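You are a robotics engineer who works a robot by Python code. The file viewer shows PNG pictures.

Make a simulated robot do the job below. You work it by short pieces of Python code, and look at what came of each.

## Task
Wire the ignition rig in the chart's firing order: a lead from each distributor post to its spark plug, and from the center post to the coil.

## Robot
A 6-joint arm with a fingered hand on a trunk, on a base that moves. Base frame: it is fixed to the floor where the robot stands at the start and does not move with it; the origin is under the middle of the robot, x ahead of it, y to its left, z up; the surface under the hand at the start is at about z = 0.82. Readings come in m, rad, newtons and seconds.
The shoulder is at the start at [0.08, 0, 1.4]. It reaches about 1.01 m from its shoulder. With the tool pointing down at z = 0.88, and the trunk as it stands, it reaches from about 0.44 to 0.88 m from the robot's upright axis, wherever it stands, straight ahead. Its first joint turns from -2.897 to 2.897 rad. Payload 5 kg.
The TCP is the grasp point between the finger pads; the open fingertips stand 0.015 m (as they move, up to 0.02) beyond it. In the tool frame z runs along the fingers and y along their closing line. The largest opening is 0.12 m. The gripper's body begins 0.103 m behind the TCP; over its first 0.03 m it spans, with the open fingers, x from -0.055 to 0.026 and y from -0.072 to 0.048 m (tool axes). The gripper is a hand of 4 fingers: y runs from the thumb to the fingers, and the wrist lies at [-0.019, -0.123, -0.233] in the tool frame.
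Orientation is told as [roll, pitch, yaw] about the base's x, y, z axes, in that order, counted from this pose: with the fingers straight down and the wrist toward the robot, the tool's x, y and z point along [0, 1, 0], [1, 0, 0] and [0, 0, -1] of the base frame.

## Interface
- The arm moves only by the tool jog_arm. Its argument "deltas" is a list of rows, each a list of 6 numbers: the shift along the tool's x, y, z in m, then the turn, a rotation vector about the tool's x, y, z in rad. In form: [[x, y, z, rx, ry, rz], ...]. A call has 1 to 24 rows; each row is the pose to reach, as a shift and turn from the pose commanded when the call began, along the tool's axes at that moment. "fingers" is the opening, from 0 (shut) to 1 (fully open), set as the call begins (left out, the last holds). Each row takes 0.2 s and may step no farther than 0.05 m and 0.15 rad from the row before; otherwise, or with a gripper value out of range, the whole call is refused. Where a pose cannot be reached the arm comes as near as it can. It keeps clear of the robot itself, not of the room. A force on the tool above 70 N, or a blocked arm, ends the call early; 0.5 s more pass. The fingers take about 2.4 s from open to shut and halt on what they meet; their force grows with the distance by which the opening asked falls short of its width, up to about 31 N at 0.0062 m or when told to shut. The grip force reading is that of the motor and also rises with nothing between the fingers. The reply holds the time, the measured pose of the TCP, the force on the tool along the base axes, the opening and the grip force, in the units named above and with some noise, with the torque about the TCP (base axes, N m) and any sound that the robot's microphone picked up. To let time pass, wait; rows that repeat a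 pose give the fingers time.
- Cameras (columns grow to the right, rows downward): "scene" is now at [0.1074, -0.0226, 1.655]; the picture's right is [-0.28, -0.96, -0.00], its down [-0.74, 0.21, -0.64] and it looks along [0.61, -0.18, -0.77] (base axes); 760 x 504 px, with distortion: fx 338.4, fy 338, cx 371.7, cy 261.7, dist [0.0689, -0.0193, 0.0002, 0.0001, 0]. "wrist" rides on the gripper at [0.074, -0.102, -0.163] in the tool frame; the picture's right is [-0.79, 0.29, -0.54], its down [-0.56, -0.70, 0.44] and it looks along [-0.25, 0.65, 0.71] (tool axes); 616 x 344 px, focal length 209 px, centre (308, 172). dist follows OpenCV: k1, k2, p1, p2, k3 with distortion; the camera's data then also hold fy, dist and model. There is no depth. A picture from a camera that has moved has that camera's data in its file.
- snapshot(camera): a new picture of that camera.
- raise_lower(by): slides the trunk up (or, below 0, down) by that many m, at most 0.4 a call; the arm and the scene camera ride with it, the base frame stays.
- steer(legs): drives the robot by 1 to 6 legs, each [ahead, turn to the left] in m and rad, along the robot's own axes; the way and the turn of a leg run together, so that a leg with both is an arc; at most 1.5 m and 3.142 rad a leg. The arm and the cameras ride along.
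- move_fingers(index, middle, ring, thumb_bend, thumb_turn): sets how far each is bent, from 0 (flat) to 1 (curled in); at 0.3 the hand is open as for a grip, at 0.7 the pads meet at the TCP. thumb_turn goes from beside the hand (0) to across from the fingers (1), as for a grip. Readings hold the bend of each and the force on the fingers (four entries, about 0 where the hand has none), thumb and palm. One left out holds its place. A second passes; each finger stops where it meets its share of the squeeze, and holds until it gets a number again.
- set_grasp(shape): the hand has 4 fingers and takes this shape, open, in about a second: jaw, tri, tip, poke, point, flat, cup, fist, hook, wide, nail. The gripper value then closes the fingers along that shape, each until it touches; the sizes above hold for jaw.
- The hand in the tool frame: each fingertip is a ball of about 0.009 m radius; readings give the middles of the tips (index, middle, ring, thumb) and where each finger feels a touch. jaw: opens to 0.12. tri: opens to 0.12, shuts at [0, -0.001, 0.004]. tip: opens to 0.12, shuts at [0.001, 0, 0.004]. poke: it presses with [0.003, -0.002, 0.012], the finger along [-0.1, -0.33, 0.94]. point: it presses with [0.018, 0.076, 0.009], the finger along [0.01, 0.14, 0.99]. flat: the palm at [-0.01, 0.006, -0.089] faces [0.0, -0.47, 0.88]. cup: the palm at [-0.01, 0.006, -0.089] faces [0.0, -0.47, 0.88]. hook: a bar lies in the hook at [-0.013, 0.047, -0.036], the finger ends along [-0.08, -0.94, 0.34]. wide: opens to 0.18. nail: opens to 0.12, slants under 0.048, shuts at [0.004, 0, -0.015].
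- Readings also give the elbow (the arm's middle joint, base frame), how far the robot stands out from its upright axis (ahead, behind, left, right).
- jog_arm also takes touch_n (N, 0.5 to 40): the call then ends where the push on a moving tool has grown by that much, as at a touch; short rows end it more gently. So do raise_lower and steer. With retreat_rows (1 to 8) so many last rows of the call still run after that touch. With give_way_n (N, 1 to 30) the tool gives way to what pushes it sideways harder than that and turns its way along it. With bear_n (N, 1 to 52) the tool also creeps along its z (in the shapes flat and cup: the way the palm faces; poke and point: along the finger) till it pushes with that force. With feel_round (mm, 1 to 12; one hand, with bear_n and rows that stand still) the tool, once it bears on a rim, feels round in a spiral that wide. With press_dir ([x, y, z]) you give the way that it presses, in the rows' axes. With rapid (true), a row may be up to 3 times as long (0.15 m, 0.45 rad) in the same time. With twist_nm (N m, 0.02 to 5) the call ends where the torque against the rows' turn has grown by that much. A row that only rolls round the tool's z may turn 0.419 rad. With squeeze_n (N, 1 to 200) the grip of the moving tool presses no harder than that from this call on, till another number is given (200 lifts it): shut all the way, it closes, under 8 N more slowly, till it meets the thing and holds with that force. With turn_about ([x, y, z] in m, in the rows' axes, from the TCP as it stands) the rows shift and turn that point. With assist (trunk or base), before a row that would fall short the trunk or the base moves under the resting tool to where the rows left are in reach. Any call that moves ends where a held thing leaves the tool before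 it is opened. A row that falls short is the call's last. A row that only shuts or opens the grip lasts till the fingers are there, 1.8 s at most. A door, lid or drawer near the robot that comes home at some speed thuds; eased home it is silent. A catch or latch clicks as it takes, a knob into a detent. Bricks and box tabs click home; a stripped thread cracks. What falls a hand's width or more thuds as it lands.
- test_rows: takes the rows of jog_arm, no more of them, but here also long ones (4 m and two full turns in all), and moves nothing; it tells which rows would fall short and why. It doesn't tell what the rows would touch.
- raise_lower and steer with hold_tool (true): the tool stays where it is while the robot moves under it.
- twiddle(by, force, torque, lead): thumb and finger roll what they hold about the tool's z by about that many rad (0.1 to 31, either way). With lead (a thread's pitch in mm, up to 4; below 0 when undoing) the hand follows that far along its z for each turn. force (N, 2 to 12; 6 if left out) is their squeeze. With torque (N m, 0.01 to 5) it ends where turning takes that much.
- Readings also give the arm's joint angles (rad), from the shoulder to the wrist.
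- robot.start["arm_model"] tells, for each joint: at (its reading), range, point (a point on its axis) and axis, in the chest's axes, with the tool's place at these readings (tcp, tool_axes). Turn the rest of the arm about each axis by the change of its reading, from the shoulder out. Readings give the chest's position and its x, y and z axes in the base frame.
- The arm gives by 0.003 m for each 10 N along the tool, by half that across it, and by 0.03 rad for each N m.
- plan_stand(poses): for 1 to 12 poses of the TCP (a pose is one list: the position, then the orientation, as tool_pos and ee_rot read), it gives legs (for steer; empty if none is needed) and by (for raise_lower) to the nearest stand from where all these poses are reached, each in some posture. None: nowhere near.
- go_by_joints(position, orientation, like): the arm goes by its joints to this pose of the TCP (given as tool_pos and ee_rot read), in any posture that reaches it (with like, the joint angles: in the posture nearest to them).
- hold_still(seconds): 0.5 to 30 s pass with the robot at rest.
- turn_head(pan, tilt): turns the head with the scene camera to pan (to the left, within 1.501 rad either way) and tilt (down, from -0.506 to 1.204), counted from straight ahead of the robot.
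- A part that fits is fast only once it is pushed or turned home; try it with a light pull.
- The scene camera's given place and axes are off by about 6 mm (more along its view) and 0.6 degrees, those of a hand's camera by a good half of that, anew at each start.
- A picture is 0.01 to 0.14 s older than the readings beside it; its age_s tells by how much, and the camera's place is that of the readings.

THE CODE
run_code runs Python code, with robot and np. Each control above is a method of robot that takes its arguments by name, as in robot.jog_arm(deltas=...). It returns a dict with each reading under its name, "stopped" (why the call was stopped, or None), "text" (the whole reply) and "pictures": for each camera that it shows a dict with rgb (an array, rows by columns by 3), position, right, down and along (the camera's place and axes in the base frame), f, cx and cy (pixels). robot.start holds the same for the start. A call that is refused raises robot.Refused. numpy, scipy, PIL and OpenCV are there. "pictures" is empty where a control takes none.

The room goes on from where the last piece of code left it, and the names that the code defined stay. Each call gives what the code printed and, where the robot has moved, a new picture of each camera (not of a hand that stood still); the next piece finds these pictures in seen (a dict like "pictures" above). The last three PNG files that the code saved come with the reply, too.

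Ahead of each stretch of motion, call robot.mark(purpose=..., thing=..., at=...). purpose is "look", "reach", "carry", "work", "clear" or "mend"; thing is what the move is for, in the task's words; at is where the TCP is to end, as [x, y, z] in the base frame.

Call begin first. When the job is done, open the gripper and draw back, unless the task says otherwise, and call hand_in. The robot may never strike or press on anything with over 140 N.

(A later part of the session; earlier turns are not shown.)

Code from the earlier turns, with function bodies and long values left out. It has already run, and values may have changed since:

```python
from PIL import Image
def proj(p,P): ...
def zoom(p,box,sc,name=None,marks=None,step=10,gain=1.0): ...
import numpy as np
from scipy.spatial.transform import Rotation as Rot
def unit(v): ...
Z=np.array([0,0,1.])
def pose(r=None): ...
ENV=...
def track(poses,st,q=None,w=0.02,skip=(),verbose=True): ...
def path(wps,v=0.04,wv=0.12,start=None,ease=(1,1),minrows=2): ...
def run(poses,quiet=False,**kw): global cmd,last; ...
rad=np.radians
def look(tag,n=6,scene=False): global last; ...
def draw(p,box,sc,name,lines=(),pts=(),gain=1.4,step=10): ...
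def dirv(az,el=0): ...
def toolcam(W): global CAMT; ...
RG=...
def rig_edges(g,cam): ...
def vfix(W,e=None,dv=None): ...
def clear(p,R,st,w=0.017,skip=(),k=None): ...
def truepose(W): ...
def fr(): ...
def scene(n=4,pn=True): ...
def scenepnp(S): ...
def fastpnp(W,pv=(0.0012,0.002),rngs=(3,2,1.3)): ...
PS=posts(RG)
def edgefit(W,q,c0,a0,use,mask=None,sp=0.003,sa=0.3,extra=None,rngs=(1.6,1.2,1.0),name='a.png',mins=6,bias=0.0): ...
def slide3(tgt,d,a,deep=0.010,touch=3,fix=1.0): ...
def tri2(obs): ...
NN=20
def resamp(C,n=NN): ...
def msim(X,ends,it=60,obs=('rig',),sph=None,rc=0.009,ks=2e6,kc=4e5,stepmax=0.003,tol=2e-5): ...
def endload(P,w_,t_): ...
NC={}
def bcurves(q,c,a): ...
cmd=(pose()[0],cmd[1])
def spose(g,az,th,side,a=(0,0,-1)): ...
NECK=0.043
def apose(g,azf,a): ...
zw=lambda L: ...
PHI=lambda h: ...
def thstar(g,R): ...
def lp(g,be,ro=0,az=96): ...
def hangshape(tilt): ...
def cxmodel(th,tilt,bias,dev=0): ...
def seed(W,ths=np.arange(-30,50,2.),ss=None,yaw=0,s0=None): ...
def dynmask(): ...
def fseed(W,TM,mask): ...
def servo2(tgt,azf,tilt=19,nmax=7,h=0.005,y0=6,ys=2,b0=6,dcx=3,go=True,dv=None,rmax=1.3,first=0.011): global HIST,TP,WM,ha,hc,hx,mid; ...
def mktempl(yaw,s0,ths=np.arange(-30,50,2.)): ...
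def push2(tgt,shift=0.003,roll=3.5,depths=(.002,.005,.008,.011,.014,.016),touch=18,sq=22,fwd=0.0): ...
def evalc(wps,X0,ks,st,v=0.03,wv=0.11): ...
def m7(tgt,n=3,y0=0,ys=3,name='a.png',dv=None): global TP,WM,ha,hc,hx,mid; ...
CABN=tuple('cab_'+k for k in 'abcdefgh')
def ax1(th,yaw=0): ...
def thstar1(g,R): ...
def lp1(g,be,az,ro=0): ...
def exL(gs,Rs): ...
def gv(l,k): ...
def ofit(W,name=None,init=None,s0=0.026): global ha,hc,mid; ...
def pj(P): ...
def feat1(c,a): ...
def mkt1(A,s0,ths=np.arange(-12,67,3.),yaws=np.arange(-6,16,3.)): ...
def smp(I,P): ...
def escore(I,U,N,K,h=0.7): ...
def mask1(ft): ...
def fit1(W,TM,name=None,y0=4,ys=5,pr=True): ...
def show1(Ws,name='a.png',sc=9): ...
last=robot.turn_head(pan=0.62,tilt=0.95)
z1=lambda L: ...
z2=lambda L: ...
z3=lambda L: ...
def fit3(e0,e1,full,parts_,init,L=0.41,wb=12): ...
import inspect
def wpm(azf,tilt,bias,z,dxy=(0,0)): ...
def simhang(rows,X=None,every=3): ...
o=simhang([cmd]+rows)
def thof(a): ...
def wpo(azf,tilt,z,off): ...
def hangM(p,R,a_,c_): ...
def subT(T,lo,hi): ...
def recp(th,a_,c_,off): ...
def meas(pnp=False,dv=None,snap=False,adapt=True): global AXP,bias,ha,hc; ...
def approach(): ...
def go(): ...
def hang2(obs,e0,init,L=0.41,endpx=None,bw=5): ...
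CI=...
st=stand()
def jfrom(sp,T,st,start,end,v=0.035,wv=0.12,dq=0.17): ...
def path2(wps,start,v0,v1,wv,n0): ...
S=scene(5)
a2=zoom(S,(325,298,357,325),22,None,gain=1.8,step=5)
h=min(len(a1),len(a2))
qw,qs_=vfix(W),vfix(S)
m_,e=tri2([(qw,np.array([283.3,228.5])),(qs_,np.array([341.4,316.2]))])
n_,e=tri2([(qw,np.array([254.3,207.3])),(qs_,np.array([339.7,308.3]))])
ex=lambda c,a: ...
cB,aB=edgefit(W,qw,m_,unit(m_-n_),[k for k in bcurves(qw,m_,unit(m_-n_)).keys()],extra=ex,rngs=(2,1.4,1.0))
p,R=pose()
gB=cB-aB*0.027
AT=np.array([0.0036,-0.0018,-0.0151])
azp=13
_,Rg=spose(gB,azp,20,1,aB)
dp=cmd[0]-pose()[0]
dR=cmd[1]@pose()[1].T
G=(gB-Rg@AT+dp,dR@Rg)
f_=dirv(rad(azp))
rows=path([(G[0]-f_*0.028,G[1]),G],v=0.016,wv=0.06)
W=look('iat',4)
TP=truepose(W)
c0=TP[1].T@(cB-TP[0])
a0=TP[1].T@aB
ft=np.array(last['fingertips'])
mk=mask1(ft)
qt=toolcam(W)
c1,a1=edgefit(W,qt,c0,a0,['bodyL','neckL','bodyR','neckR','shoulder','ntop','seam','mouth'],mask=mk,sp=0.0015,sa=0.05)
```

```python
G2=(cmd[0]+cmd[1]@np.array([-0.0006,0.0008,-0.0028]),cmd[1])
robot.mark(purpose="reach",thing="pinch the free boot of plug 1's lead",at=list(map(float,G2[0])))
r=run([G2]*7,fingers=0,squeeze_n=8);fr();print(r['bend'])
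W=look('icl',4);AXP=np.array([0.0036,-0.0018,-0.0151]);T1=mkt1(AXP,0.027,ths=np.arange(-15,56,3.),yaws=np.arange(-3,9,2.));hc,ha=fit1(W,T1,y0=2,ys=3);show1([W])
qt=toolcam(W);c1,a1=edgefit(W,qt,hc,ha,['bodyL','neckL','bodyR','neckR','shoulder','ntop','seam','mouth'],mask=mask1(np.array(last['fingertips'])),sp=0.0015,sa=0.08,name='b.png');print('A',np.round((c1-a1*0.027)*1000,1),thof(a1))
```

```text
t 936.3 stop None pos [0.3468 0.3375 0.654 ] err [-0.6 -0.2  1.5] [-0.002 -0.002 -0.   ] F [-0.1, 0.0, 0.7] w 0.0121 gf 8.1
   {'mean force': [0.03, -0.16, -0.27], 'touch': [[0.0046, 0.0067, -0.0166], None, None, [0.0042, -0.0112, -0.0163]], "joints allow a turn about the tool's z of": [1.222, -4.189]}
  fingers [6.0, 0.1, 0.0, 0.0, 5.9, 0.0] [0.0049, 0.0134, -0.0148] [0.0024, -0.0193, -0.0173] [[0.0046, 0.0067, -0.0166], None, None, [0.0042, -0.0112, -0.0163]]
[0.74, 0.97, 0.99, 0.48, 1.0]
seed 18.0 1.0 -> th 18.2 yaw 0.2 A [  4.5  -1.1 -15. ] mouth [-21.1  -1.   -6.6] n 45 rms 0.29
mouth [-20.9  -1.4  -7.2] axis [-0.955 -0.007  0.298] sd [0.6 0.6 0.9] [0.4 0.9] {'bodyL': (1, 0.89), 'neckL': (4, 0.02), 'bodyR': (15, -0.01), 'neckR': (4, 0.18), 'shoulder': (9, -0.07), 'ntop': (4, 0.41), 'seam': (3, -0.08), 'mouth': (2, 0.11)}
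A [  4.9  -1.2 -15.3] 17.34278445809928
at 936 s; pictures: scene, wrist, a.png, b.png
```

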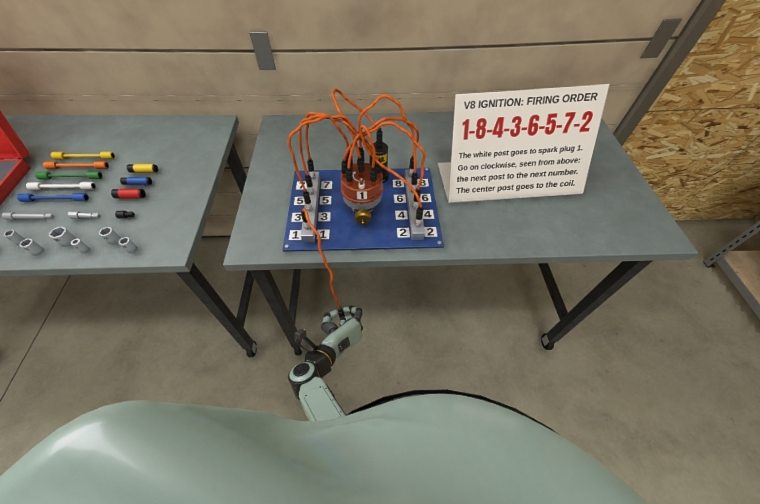

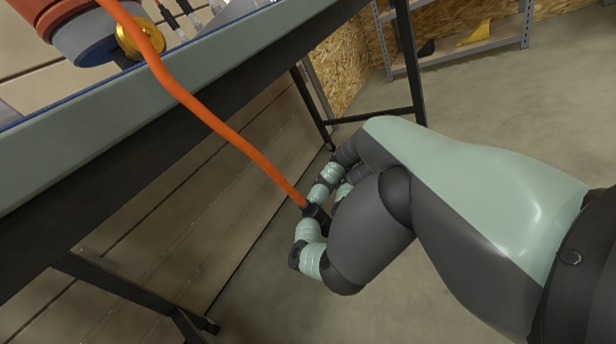

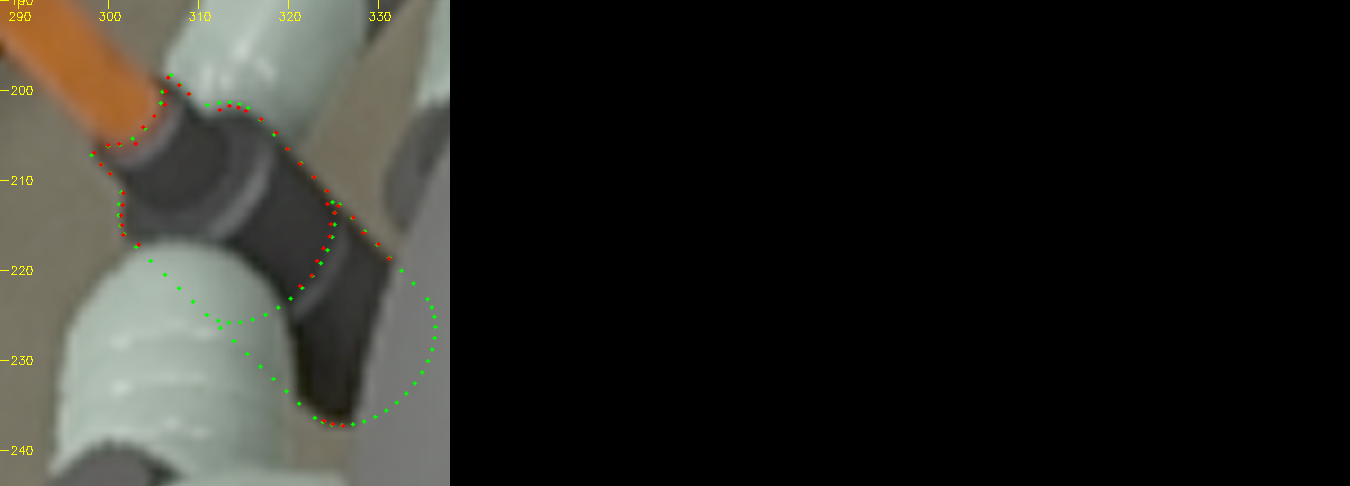

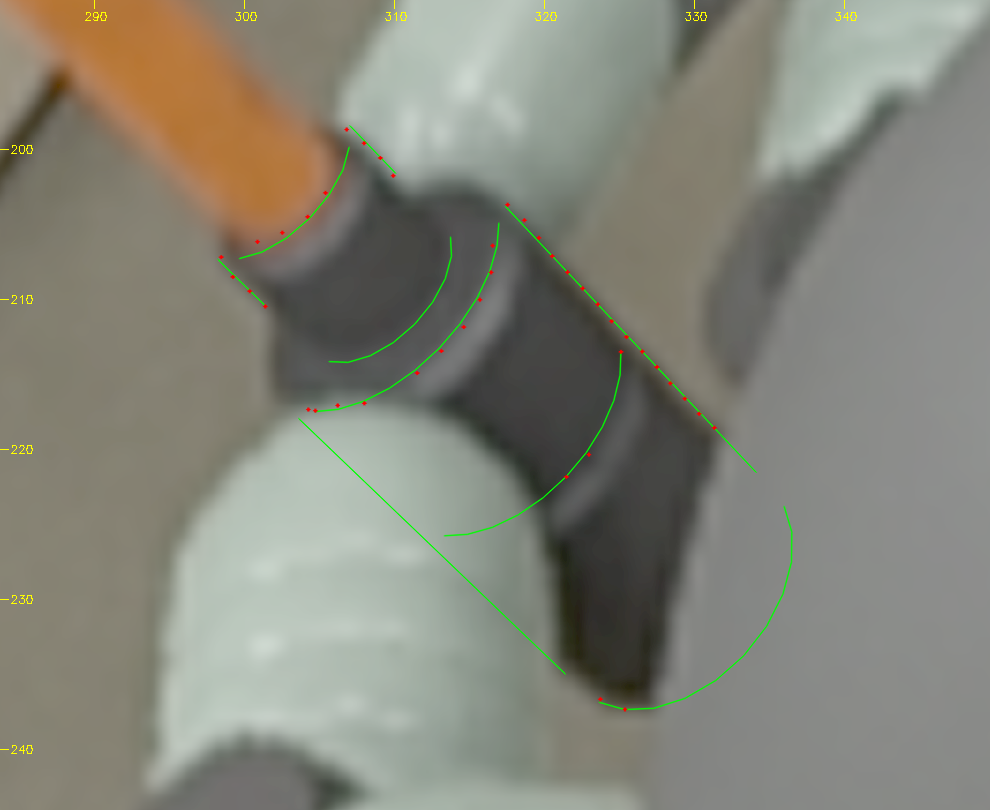

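```python
AXP=np.array([0.0042,-0.0013,-0.0151]);ha=ax1(18.5,0.5);hc=AXP+ha*0.027
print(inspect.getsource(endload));print(NC.keys(),CABN,[np.round(NC['h'][i],3).tolist() for i in range(0,21,2)],[np.round(NC['g'][i],3).tolist() for i in range(0,21,2)])
nk=cB-aB*NECK;Ci=CI[:-1].copy();Ci+=np.linspace(0,1,len(Ci))[:,None]**2*(nk-Ci[-1]);Ci=resamp(Ci,NN)
X0={k:NC[k].copy() for k in 'dgh'};X0['i']=msim({'i':Ci},{'i':((Ci[0],Z),(nk,-aB))},it=80,obs=('rig','table'))['i']
gP=PS['P0']+[0,0,0.027]
wp=[(gB,13,aB),((0.345,0.335,0.76),12,(-0.1,-0.03,-1)),((0.365,0.32,0.87),9,(-0.1,-0.05,-1)),((0.42,0.295,0.97),5,(-0.1,-0.1,-1)),((0.49,0.272,1.025),2,(0,-0.1,-1)),(gP+[-0.025,0,0.02],0,(0,-0.05,-1)),(gP+[0,0,0.007],0,(0,0,-1)),(gP+[0,0,-0.016],0,(0,0,-1))]
o,rows,k=evalc(wp,X0,'dghi',st)
print([np.round(o[-1]['i'][i],3).tolist() for i in range(0,21,2)])
```

```text
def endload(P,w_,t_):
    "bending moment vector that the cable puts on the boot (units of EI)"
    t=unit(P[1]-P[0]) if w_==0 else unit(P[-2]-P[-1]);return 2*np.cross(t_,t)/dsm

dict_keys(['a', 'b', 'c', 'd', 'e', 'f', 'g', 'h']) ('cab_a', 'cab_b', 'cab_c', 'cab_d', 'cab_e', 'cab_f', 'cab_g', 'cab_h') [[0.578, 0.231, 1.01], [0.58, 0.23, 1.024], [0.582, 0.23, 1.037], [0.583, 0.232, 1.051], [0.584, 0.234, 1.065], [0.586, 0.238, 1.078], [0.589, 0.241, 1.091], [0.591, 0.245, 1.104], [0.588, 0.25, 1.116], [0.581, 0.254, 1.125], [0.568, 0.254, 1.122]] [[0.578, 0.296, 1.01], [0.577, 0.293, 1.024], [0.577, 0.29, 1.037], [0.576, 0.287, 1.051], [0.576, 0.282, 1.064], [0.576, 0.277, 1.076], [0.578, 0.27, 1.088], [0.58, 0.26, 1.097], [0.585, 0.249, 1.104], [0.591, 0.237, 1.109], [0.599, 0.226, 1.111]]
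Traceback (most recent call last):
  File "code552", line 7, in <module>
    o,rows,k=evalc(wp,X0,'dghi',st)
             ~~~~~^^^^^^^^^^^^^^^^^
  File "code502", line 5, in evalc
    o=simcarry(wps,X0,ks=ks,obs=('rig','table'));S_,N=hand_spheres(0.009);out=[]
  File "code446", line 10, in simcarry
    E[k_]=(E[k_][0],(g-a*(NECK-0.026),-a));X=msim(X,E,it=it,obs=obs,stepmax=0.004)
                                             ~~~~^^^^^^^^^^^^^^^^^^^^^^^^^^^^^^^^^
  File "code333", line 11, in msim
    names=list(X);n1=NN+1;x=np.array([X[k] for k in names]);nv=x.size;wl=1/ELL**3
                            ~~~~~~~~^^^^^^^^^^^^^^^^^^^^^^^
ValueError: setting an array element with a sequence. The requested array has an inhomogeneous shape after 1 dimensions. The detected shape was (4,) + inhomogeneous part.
at 936 s; pictures: none, as the robot has not moved
```

```python
print({k:(v.shape,round(float(np.linalg.norm(np.diff(v,axis=0),axis=1).sum()),3)) for k,v in NC.items()})
X0={k:resamp(NC[k],NN) for k in 'dfgh'};X0['i']=msim({'i':Ci},{'i':((Ci[0],Z),(nk,-aB))},it=80,obs=('rig','table'))['i']
o,rows,k=evalc(wp,X0,'dfghi',st)
print([np.round(o[-1]['i'][i],3).tolist() for i in range(0,21,2)]);print([np.round(o[-1]['h'][i],3).tolist() for i in range(0,21,2)]);print([np.round(X0['h'][i],3).tolist() for i in range(0,21,2)])
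```

```text
{'a': ((60, 3), 0.397), 'b': ((60, 3), 0.409), 'c': ((60, 3), 0.394), 'd': ((60, 3), 0.405), 'e': ((60, 3), 0.399), 'f': ((60, 3), 0.41), 'g': ((60, 3), 0.41), 'h': ((60, 3), 0.407)}
[0.345 0.335 0.76 ] az 12.0 a [-0.1  -0.03 -0.99] My 3.4 Mn 1.0 top z 1.013
[0.365 0.32  0.87 ] az 9.0 a [-0.1  -0.05 -0.99] My 4.2 Mn 2.1 top z 1.071
[0.42  0.295 0.97 ] az 5.0 a [-0.1  -0.1  -0.99] My 1.0 Mn 1.1 top z 1.123
[0.49  0.272 1.025] az 2.0 a [ 0.  -0.1 -1. ] My -0.4 Mn -3.5 top z 1.148
[0.54  0.263 1.03 ] az 0.0 a [ 0.   -0.05 -1.  ] My 1.2 Mn -5.2 top z 1.149
[0.565 0.263 1.017] az 0.0 a [ 0.  0. -1.] My 1.9 Mn -4.8 top z 1.141
[0.565 0.263 0.994] az 0.0 a [ 0.  0. -1.] My 1.1 Mn -3.0 top z 1.131
[('ttip', 46), ('ttip', 46), ('ttip', 46), ('ttip', 45), ('ttip', 45), ('ttip', 45), ('ttip', 45)]
rows 20 joint margin 0.21 (5, 1) max dq 0.12 end q [-0.95  0.44  0.    1.38  2.02  1.09 -0.63] 
 clear [(-0.0128, 'cab_i', 'ttip', 3), (0.0006, 'rig', 'thumb', 19), (0.0062, 'cab_g', 'thumb', 18), (0.0065, 'cab_h', 'index', 18), (0.0367, 'cab_a', 'itip', 18), (0.0381, 'cab_f', 'thumb', 17)]
[[0.505, 0.421, 0.934], [0.504, 0.424, 0.975], [0.503, 0.426, 1.016], [0.505, 0.423, 1.057], [0.51, 0.408, 1.094], [0.521, 0.38, 1.122], [0.535, 0.343, 1.131], [0.548, 0.307, 1.119], [0.558, 0.28, 1.09], [0.563, 0.267, 1.052], [0.565, 0.263, 1.011]]
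[[0.578, 0.231, 1.01], [0.583, 0.229, 1.051], [0.589, 0.217, 1.089], [0.587, 0.19, 1.12], [0.574, 0.154, 1.132], [0.554, 0.121, 1.121], [0.534, 0.1, 1.092], [0.519, 0.093, 1.055], [0.511, 0.095, 1.015], [0.507, 0.102, 0.975], [0.506, 0.106, 0.934]]
[[0.578, 0.231, 1.01], [0.583, 0.232, 1.05], [0.589, 0.241, 1.089], [0.582, 0.254, 1.125], [0.557, 0.245, 1.103], [0.563, 0.229, 1.066], [0.57, 0.212, 1.03], [0.561, 0.182, 1.005], [0.542, 0.15, 0.989], [0.521, 0.123, 0.967], [0.506, 0.106, 0.934]]
at 936 s; pictures: none, as the robot has not moved
```

```python
ENV.pop('cab_i');wp=[(gB,13,aB),((0.343,0.335,0.76),12,(-0.05,-0.03,-1)),((0.365,0.32,0.87),9,(-0.02,-0.05,-1)),((0.42,0.295,0.975),5,(-0.05,-0.1,-1)),((0.485,0.272,1.025),2,(0,-0.1,-1)),(gP+[-0.04,0.001,0.017],0,(0,-0.07,-1))]
dp=cmd[0]-pose()[0];rows=path([(lambda w:(w[0]+dp,w[1]))(apose(*w)) for w in wp[1:]],v=0.03,wv=0.1);k=track(rows,st,w=0.009)
tgt='P0';robot.mark(purpose="carry",thing="plug 1's lead to the white post",at=list(map(float,apose(gP,0,-Z)[0])))
r=run(rows,fingers=0,squeeze_n=19);fr()
W=look('p0far',3);S=scene(3);print(scenepnp(S));hc,ha=fit1(W,T1,y0=1,ys=3);W['dv']=np.zeros(6);print(fastpnp(W,rngs=(4,3,2,1.3)),np.round(W['dv']*1000,1));TP=truepose(W)
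print('d',np.round((TP[0]+TP[1]@hc-PS[tgt])*1000,1),'a',np.round(TP[1]@ha,2),'true-cmd',np.round((TP[0]-cmd[0])*1000,1));show1([W]);Image.fromarray(W['rgb']).resize((1232,688),Image.LANCZOS).save('w.png');zoom(S,(275,75,445,250),5.5,'s.png',gain=1.3)
```

```text
rows 18 joint margin 0.21 (6, 1) max dq 0.10 end q [-0.98  0.36  0.    1.57  2.    1.16 -0.77] 
 clear [(0.0396, 'cab_h', 'index', 17), (0.0421, 'cab_g', 'ttip', 17), (0.0448, 'rig', 'thumb', 17), (0.0461, 'table', 'index', 6), (0.0695, 'cab_f', 'ttip', 17), (0.0743, 'cab_a', 'itip', 17)]
t 940.4 stop None pos [0.5367 0.2645 1.0176] err [-1.4  1.9  0.7] [-0.007 -0.002  0.003] F [-0.7, 0.7, -0.2] w 0.0082 gf 18.8
   {'touch': [[0.0035, 0.006, -0.0162], None, None, [0.0034, -0.0107, -0.0149]], "joints allow a turn about the tool's z of": [1.222, -1.396]}
  fingers [18.8, 0.0, 0.0, 0.1, 18.6, 0.0] [0.0056, 0.0118, -0.015] [0.0028, -0.0183, -0.0164] [[0.0035, 0.006, -0.0162], None, None, [0.0034, -0.0107, -0.0149]]
(270, 0.19378289340717145)
seed 21.0 3.0 -> th 19.0 yaw 2.3 A [  5.   -1.5 -14.8] mouth [-20.5  -0.5  -6. ] n 39 rms 0.32
(0, 9) [0. 0. 0. 0. 0. 0.]
d [-39.6   0.5  17.1] a [ 0.01 -0.11 -0.99] true-cmd [-0.9  1.8  0.8]
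at 940 s; pictures: scene, wrist, a.png, w.png, s.png
```

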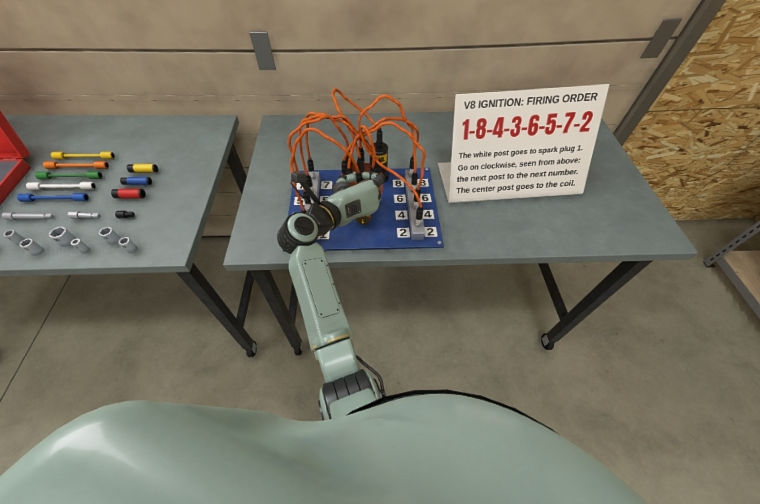

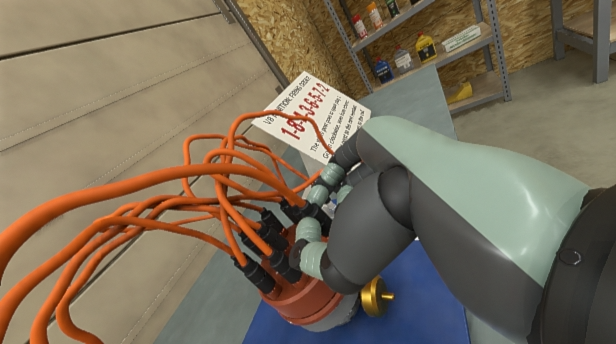

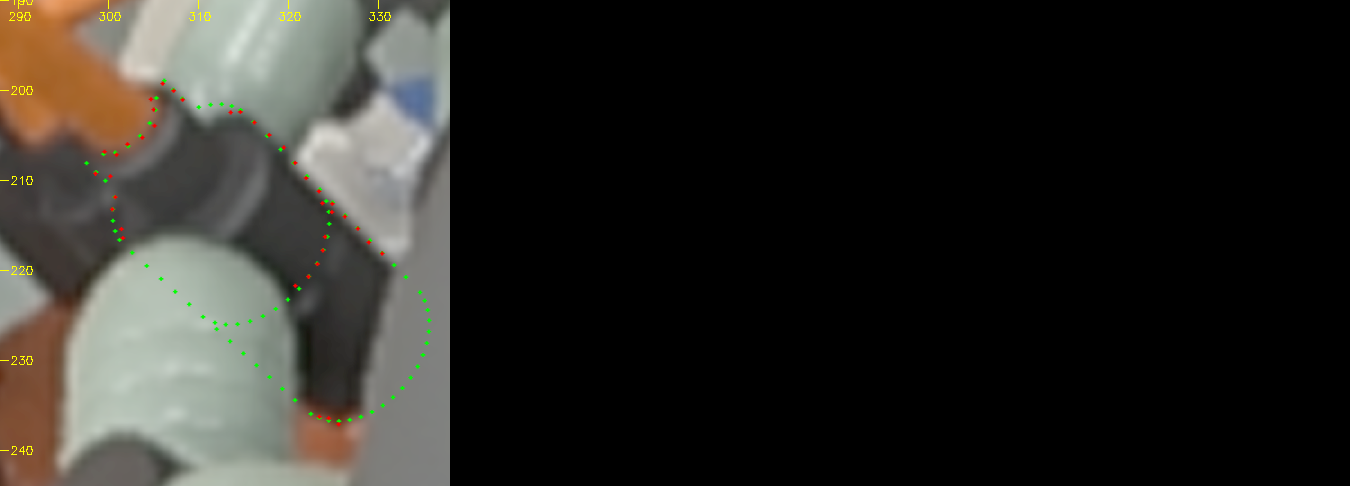

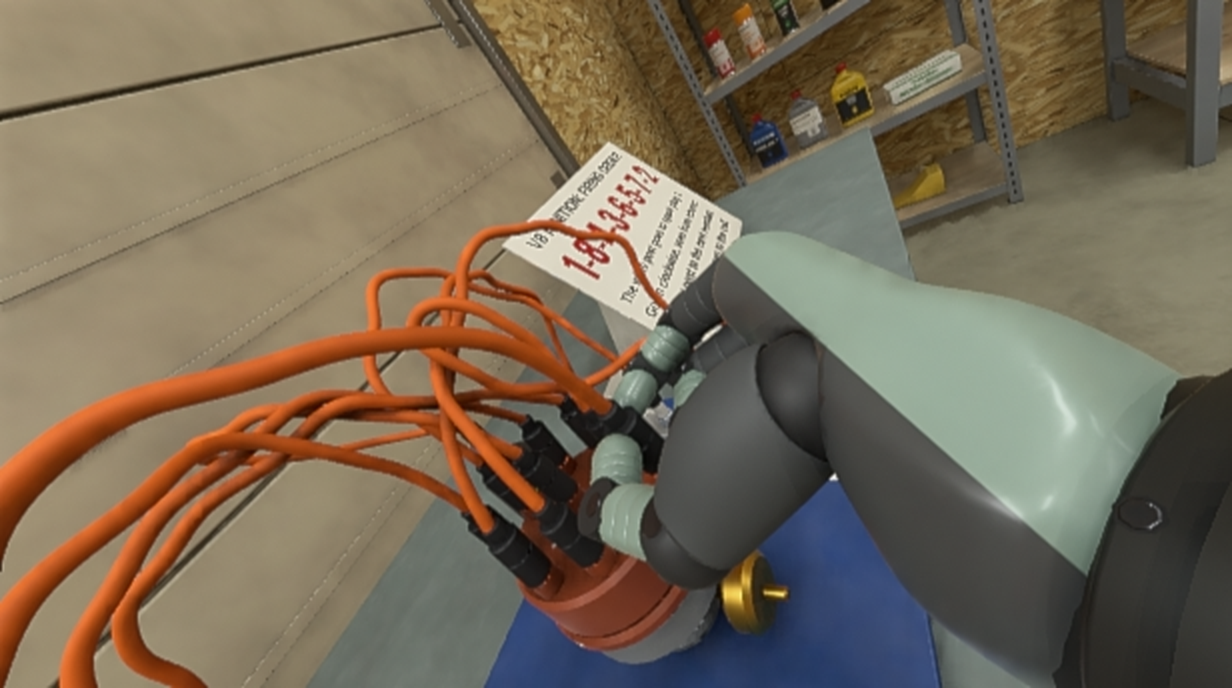

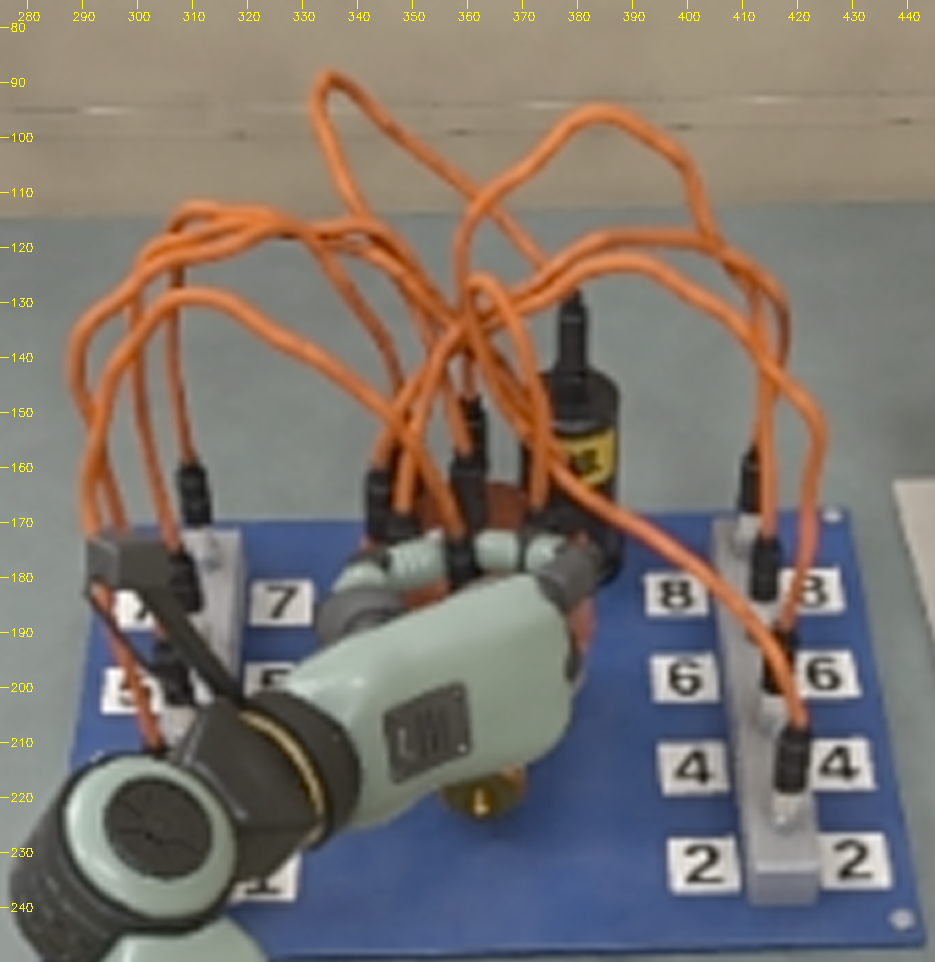

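```python
print(RG if not isinstance(RG,dict) else RG)
q=vfix(W);L=[]
for k in['P1','P2','C','P7','P3']:
    C=bcurves(q,PS[k]-[0,0,0.016],-Z);L+=[(proj(q,C[n]),(0,255,0)) for n in C]
draw(W,(220,190,410,344),6.5,'a.png',lines=L,pts=[(proj(q,rig_edges(RG,q['position'])[0]),(255,0,255)),(proj(q,PS['P0']),(255,255,0))],gain=1.6);
```

```text
{'cx': 0.6208877556861783, 'cy': 0.26368233111440564, 'yaw': 0.0014867142771898406, 'hx': 0.17, 'hy': 0.23, 'zb': 0.8282180171800257, 'px': -0.1153, 'pitch': 0.07008412699669503, 'by': 0.15784979191677237, 'lo': 0.04023976999781334, 'ls': 0.018402611353009888, 'lx': 0.0, 'bw': 0.017101397594704006, 'b0': 0.02948700355869495, 'b1': 0.02886720863259959, 'zk': 0.8598963699055278, 'r1': 0.005019398189315673, 'r2': 0.006670574684663134, 'z2': 0.886, 'z1': 0.902, 'pz': 0.9073280495464001, 'r0': 0.003, 'dx': -0.010200315474191866, 'dy': -0.0003162030631086245, 'R': 0.0461110027525644, 'ph': -0.00017859600890561452, 'dz': 0.9829949950949706, 'cz': 0.9888209076223068, 'rt': 0.008075978540117448, 'rp': 0.004543312735765488, 'lp': 0.018, 'ht': 0.012, 'rcap': 0.06, 'kx': 0.12790107915035118, 'ky': -0.054886135441150244, 'kz': 0.9801830764669887, 'rk': 0.025}
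at 940 s; pictures: a.png
```

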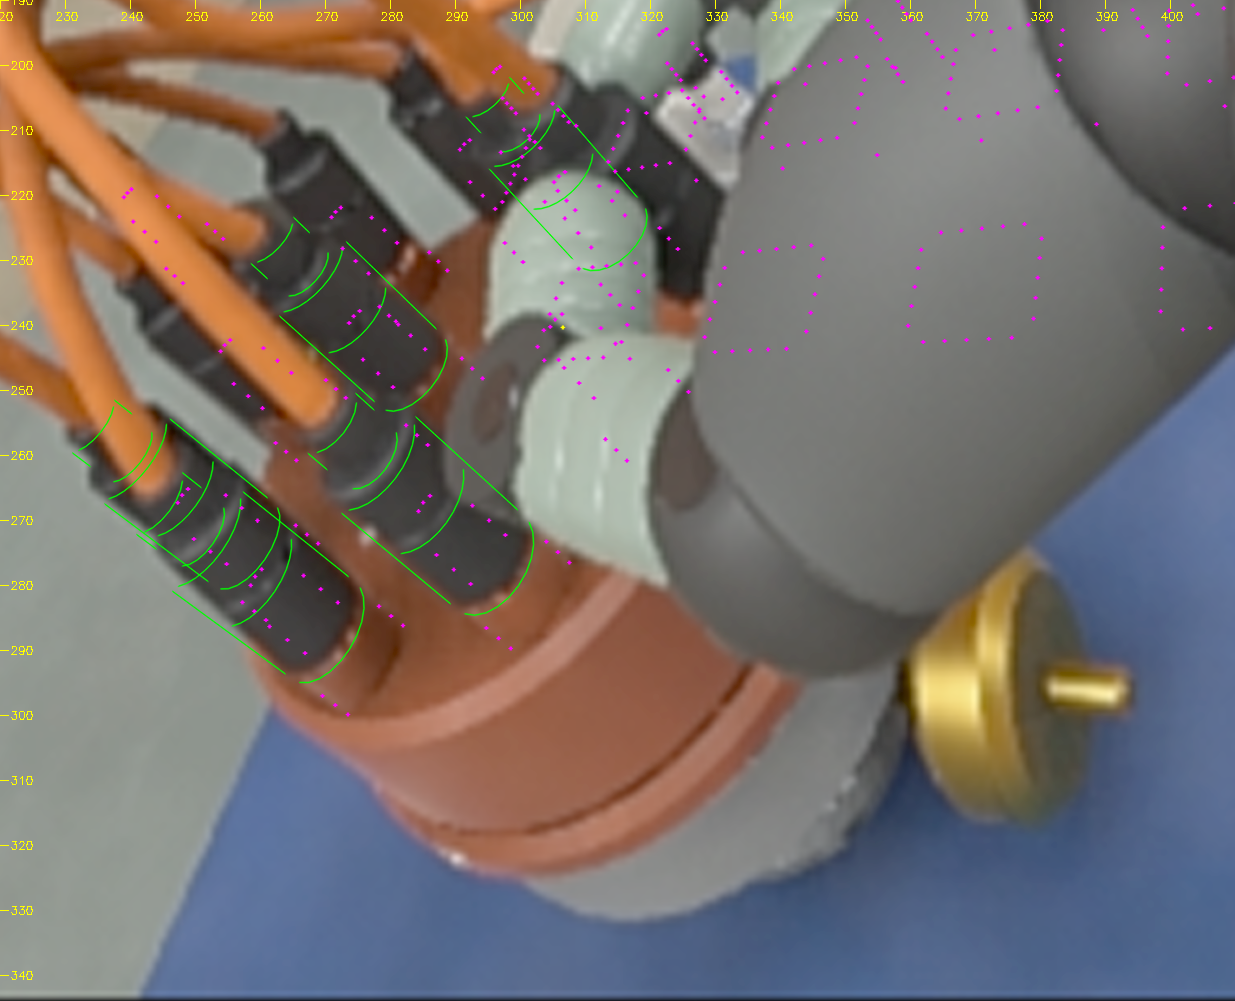

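```python
qs_=vfix(S);ft=np.array(last['fingertips']);cW=TP[0]+TP[1]@hc;aW=TP[1]@ha;C=bcurves(qs_,cW,aW);L=[(proj(qs_,C[n]),(0,255,0)) for n in('bodyL','bodyR','neckL','neckR','ntop','shoulder')]
for j in(0,3):
    c=TP[0]+TP[1]@ft[j];u=proj(qs_,c);r_=0.009/np.linalg.norm(c-qs_['position'])*338*1.03;t=np.linspace(0,6.3,30);L.append((u+r_*np.c_[np.cos(t),np.sin(t)],(255,0,255)))
for k in['P1','P2','P7','P6']:
    C=bcurves(qs_,PS[k]-[0,0,0.015],-Z);L+=[(proj(qs_,C[n]),(255,255,0)) for n in('neckL','neckR','ntop')]
draw(S,(330,150,390,195),18,'a.png',lines=L,gain=1.6)
mk=mask1(ft)
for k in('P1','P2','C'):
    c,a=edgefit(W,q,PS[k]-[0,0,0.015],-Z,['bodyL','bodyR','shoulder','seam','mouth'],mask=mk,sp=0.002,sa=0.01,name=None);dv_=c-(PS[k]-[0,0,0.015]);print(k,np.round(dv_*1000,1),'los',np.round(unit(PS[k]-q['position']),2))
for az_ in(-3,0,3):
  for z in(0.007,-0.008,-0.015):
    R=apose(gP,az_,-Z)[1];p=PS['P0']+[0,0,z]-R@hc;print(az_,z,clear(p,R,st,0.009)[:3])
```

```text
mouth [578.9 295.  967.6] axis [ 0.001  0.007 -1.   ] sd [1.1 0.5 1. ] [0.4 0.4] {'bodyL': (17, 0.05), 'bodyR': (4, 0.14), 'shoulder': (11, 0.03), 'seam': (10, -0.01), 'mouth': (4, 0.06)}
P1 [ 0.8 -0.9 -0.4] los [ 0.71 -0.32 -0.63]
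mouth [610.7 309.3 969. ] axis [ 0.035  0.068 -0.997] sd [0.9 0.3 0.7] [0.5 0.4] {'bodyL': (18, -0.01), 'bodyR': (18, 0.0), 'shoulder': (10, 0.08), 'seam': (9, -0.14), 'mouth': (11, 0.03)}
P2 [ 0.1 -0.2  1. ] los [ 0.78 -0.24 -0.58]
mouth [612.7 261.2 972.4] axis [-0.058 -0.07  -0.996] sd [1.9 1.  1.4] [1.  0.7] {'bodyL': (17, -0.03), 'bodyR': (5, 0.23), 'shoulder': (9, -0.03), 'seam': (9, 0.04), 'mouth': (9, -0.07)}
C [ 2.  -2.2 -1.4] los [ 0.75 -0.4  -0.53]
-3 0.007 [(0.0038, 'cab_g', 'thumb'), (0.0068, 'rig', 'thumb'), (0.0092, 'cab_h', 'index')]
-3 -0.008 [(0.0023, 'rig', 'thumb'), (0.0053, 'cab_g', 'thumb'), (0.0094, 'cab_h', 'index')]
-3 -0.015 [(-0.0005, 'rig', 'thumb'), (0.0084, 'cab_g', 'thumb'), (0.0126, 'cab_h', 'index')]
0 0.007 [(0.0054, 'cab_g', 'thumb'), (0.0079, 'cab_h', 'index'), (0.0081, 'rig', 'thumb')]
0 -0.008 [(0.0039, 'rig', 'thumb'), (0.0068, 'cab_g', 'thumb'), (0.0081, 'cab_h', 'index')]
0 -0.015 [(0.0011, 'rig', 'thumb'), (0.0097, 'cab_g', 'thumb'), (0.0114, 'cab_h', 'index')]
3 0.007 [(0.0065, 'cab_h', 'index'), (0.0067, 'cab_g', 'thumb'), (0.0076, 'rig', 'index')]
3 -0.008 [(0.0035, 'rig', 'index'), (0.0069, 'cab_h', 'index'), (0.0084, 'cab_g', 'thumb')]
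3 -0.015 [(0.0005, 'rig', 'index'), (0.0102, 'cab_h', 'index'), (0.0111, 'cab_g', 'thumb')]
at 940 s; pictures: a.png
```

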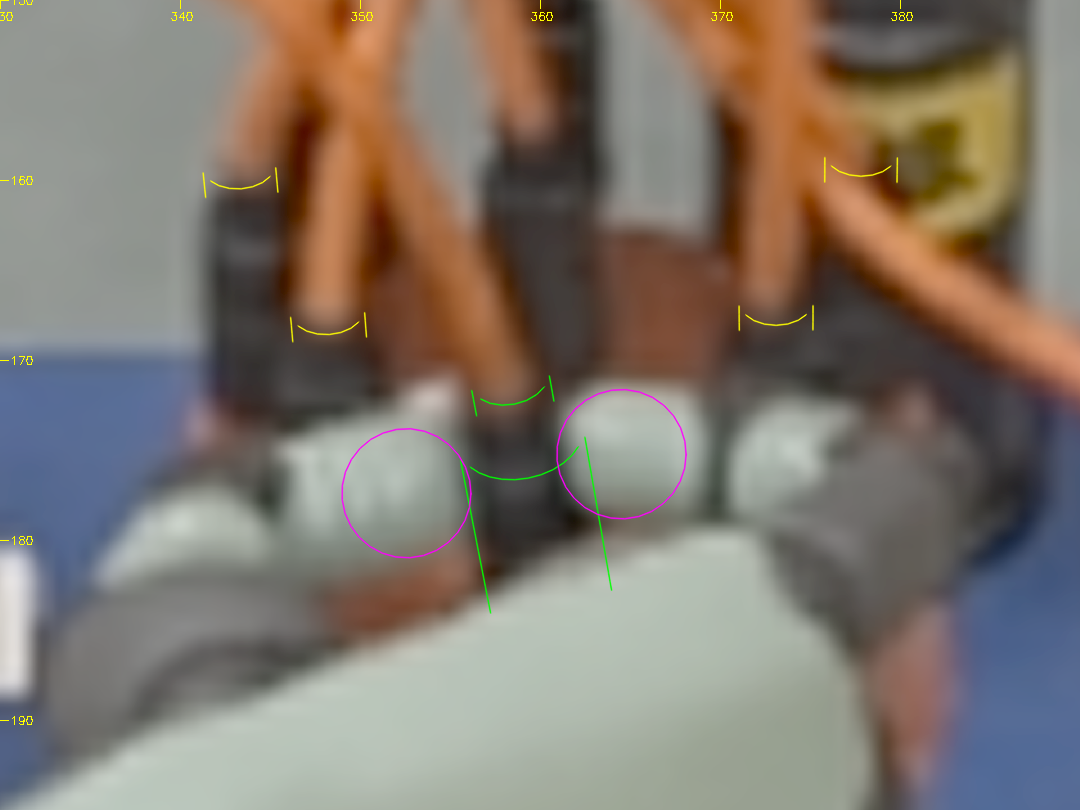

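```python
AXP=hc-ha*0.027;off=np.array([-0.0008,0.001,0.0008]);dR=cmd[1]@pose()[1].T
R=apose(gP,1,(0,-0.04,-1))[1];pr=(PS['P0']+[0,0,0.007]-R@hc-off,R)
rows=path([((cmd[0]+pr[0])/2+[0,0,0.003],Rot.from_matrix([cmd[1],R]).mean().as_matrix()),pr],v=0.011,wv=0.05);track(rows,st,w=0.009)
r=run(rows);fr()
W=look('p0at',4);S=scene(4);print(scenepnp(S));hc,ha=fit1(W,subT(T1,6,33),y0=2,ys=2.5);W['dv']=np.zeros(6);TP=truepose(W);q=vfix(W)
d=TP[0]+TP[1]@hc-PS[tgt];a=TP[1]@ha;print('d',np.round(d*1000,1),'a',np.round(a,2),'true-cmd',np.round((TP[0]-cmd[0])*1000,1))
def over():
    qs_=vfix(S);ft=np.array(last['fingertips']);C=bcurves(qs_,TP[0]+TP[1]@hc,TP[1]@ha);L=[(proj(qs_,C[n]),(0,255,0)) for n in('bodyL','bodyR','neckL','neckR','ntop','shoulder')]
    for j in(0,3):
        c=TP[0]+TP[1]@ft[j];u=proj(qs_,c);r_=0.009/np.linalg.norm(c-qs_['position'])*338*1.03;t=np.linspace(0,6.3,30);L.append((u+r_*np.c_[np.cos(t),np.sin(t)],(255,0,255)))
    for k in['P1','P2','P7']:
        C=bcurves(qs_,PS[k]-[0,0,0.015],-Z);L+=[(proj(qs_,C[n]),(255,255,0)) for n in('neckL','neckR','ntop')]
    draw(S,(330,148,390,193),16,'s.png',lines=L,pts=[(proj(qs_,PS['P0']),(255,0,0))],gain=1.6);q=vfix(W);L=[]
    for k in['P1','P2','C']:
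        C=bcurves(q,PS[k]-[0,0,0.015],-Z);L+=[(proj(q,C[n]),(255,255,0)) for n in C]
    draw(W,(240,180,380,310),8,'w.png',lines=L,pts=[(W['fit'][0],(0,255,0)),(proj(q,PS['P0']),(255,0,0))],gain=1.7)
over()
```

```text
rows 6 joint margin 0.68 (2, 1) max dq 0.04 end q [-0.95  0.45  0.    1.43  2.05  1.12 -0.71] 
 clear [(0.0052, 'cab_g', 'thumb', 5), (0.0067, 'rig', 'thumb', 5), (0.0068, 'cab_h', 'index', 5), (0.0349, 'cab_a', 'itip', 5), (0.0364, 'cab_f', 'thumb', 5), (0.0409, 'cab_e', 'index', 5)]
t 942.0 stop None pos [0.5766 0.2629 1.0076] err [-1.2  1.   1. ] [-0.005  0.    -0.002] F [-0.4, 0.0, -0.1] w 0.0083 gf 18.9
   {'touch': [[0.0037, 0.0052, -0.0149], None, None, [0.0031, -0.0109, -0.015]], "joints allow a turn about the tool's z of": [1.222, -1.396]}
  fingers [19.0, 0.0, 0.0, 0.0, 18.9, 0.1] [0.0056, 0.0118, -0.015] [0.0028, -0.0183, -0.0164] [[0.0037, 0.0052, -0.0149], None, None, [0.0031, -0.0109, -0.015]]
(250, 0.22181237298054365)
seed 18.0 1.0 -> th 17.1 yaw 1.6 A [  4.2  -1.6 -15.2] mouth [-21.6  -0.8  -7.2] n 38 rms 0.36
d [-1.4  1.9  6.9] a [-0.03 -0.03 -1.  ] true-cmd [-0.7  2.6  1.3]
at 945 s; pictures: scene, wrist, s.png, w.png
```

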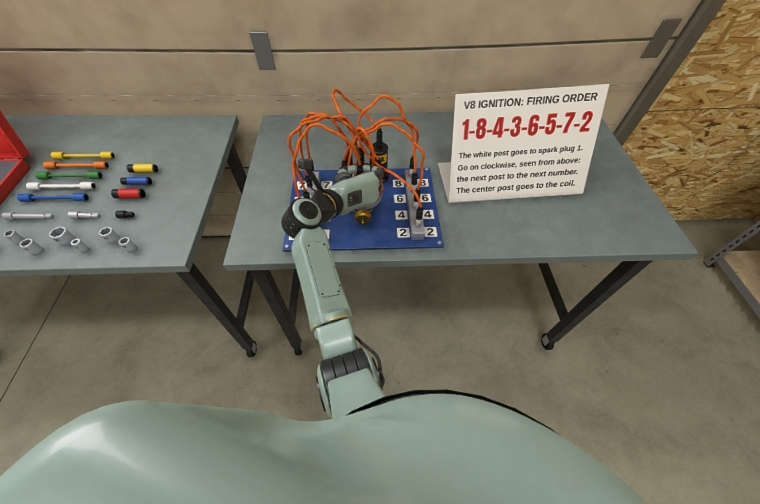

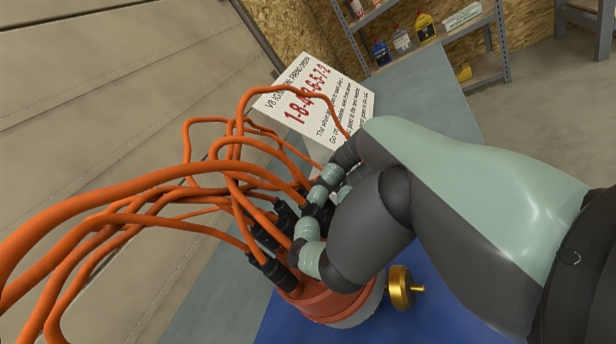

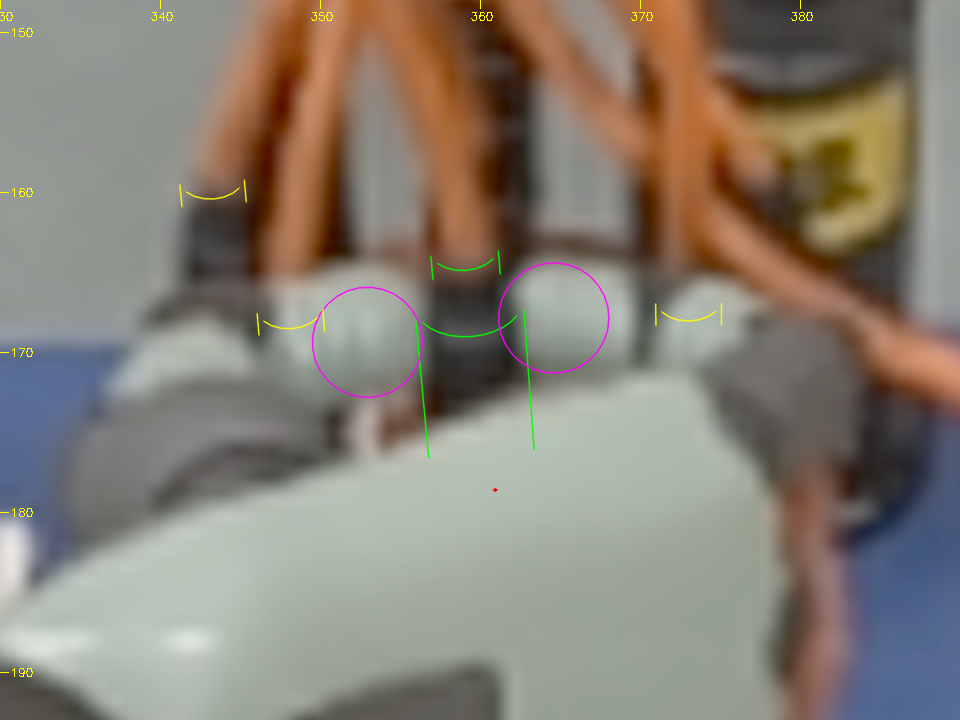

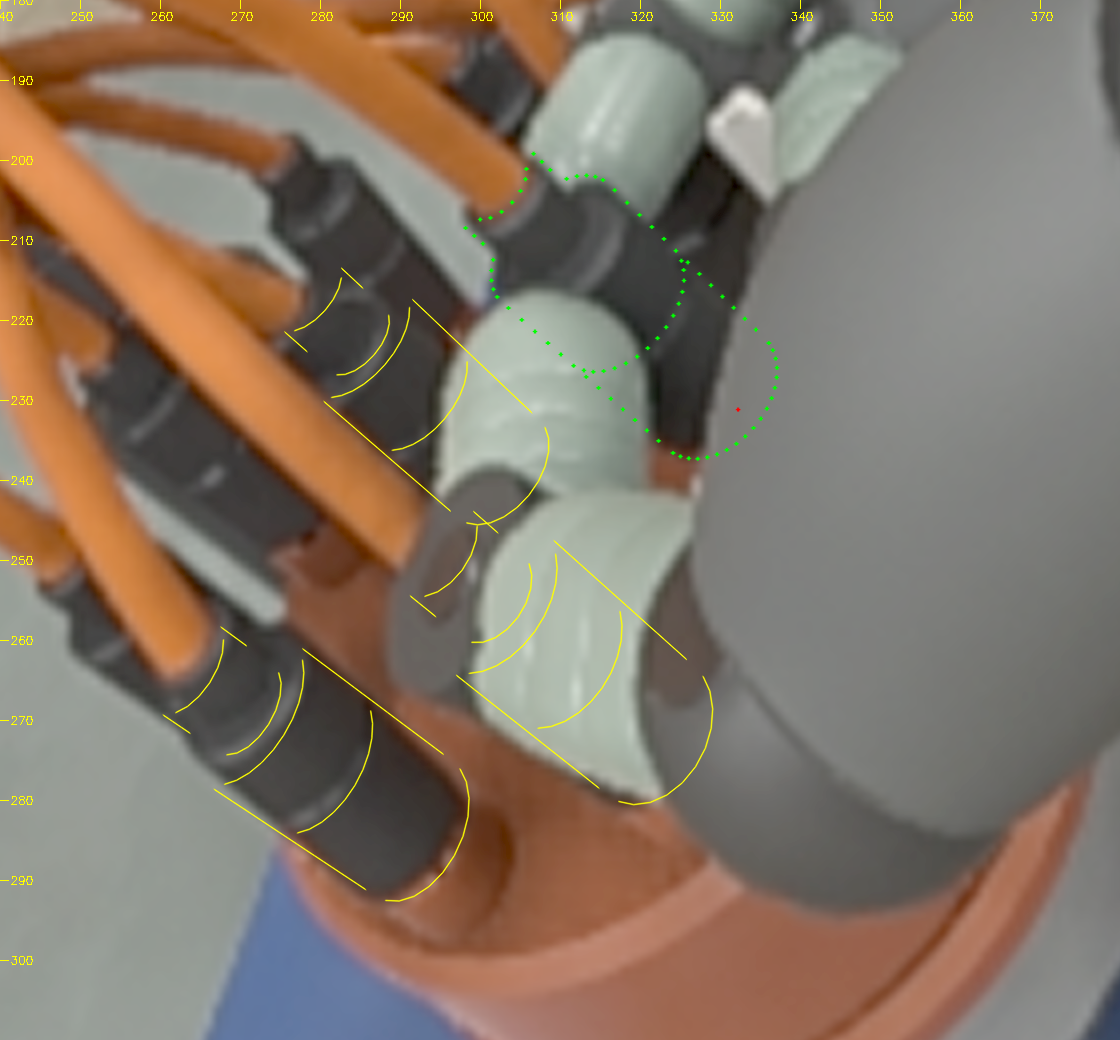

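```python
ha=ax1(18.5,2.0);hc=np.array([-0.0208,-0.0006,-0.0063]);AXP=hc-ha*0.027
d=TP[0]+TP[1]@hc-PS[tgt];a=TP[1]@ha;print(np.round(d*1000,1),np.round(a,3));d0=d.copy();P_before=pose()[0].copy()
r=slide3(tgt,d,a);fr();print('moved',np.round((pose()[0]-P_before)*1000,1),r['ft_torque'])
W=look('p0on',4);S=scene(4);print(scenepnp(S));c_,a_=fit1(W,subT(T1,3,36),y0=2,ys=2.5);W['dv']=np.zeros(6);TP=truepose(W)
print('d',np.round((TP[0]+TP[1]@c_-PS[tgt])*1000,1),np.round((TP[0]+TP[1]@hc-PS[tgt])*1000,1),'a',np.round(TP[1]@a_,2));over()
```

```text
[-0.3  1.7  7.3] [-0.008 -0.038 -0.999]
t 946.9 stop stopped in row 7: the force on the tool changed by as much as was asked; the commanded pose now lies on the row's line, as far along as the tool got pos [0.5761 0.2609 0.9951] err [0. 0. 0.] [0. 0. 0.] F [-0.1, 0.2, 0.0] w 0.0091 gf 19.2
   {'touch': [[0.005, 0.0055, -0.0156], None, None, [0.0048, -0.0115, -0.016]], "joints allow a turn about the tool's z of": [1.222, -1.396], 'stopped in row 7': "the force on the tool changed by as much as was asked; the commanded pose now lies on the row's line, as far along as the tool got"}
  fingers [18.9, 0.1, 0.0, 0.0, 18.3, 0.0] [0.0056, 0.0118, -0.015] [0.0031, -0.018, -0.0165] [[0.005, 0.0055, -0.0156], None, None, [0.0048, -0.0115, -0.016]]
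moved [ -0.5  -2.  -12.5] [0.0, 0.0, 0.01]
(248, 0.2195351706923417)
seed 18.0 -1.0 -> th 18.0 yaw -1.3 A [  4.4  -1.6 -15. ] mouth [-21.3  -2.2  -6.7] n 35 rms 0.26
d [-1.  -0.4 -6.4] [-0.5 -2.  -6.1] a [-0.01  0.05 -1.  ]
at 947 s; pictures: scene, wrist, s.png, w.png
```

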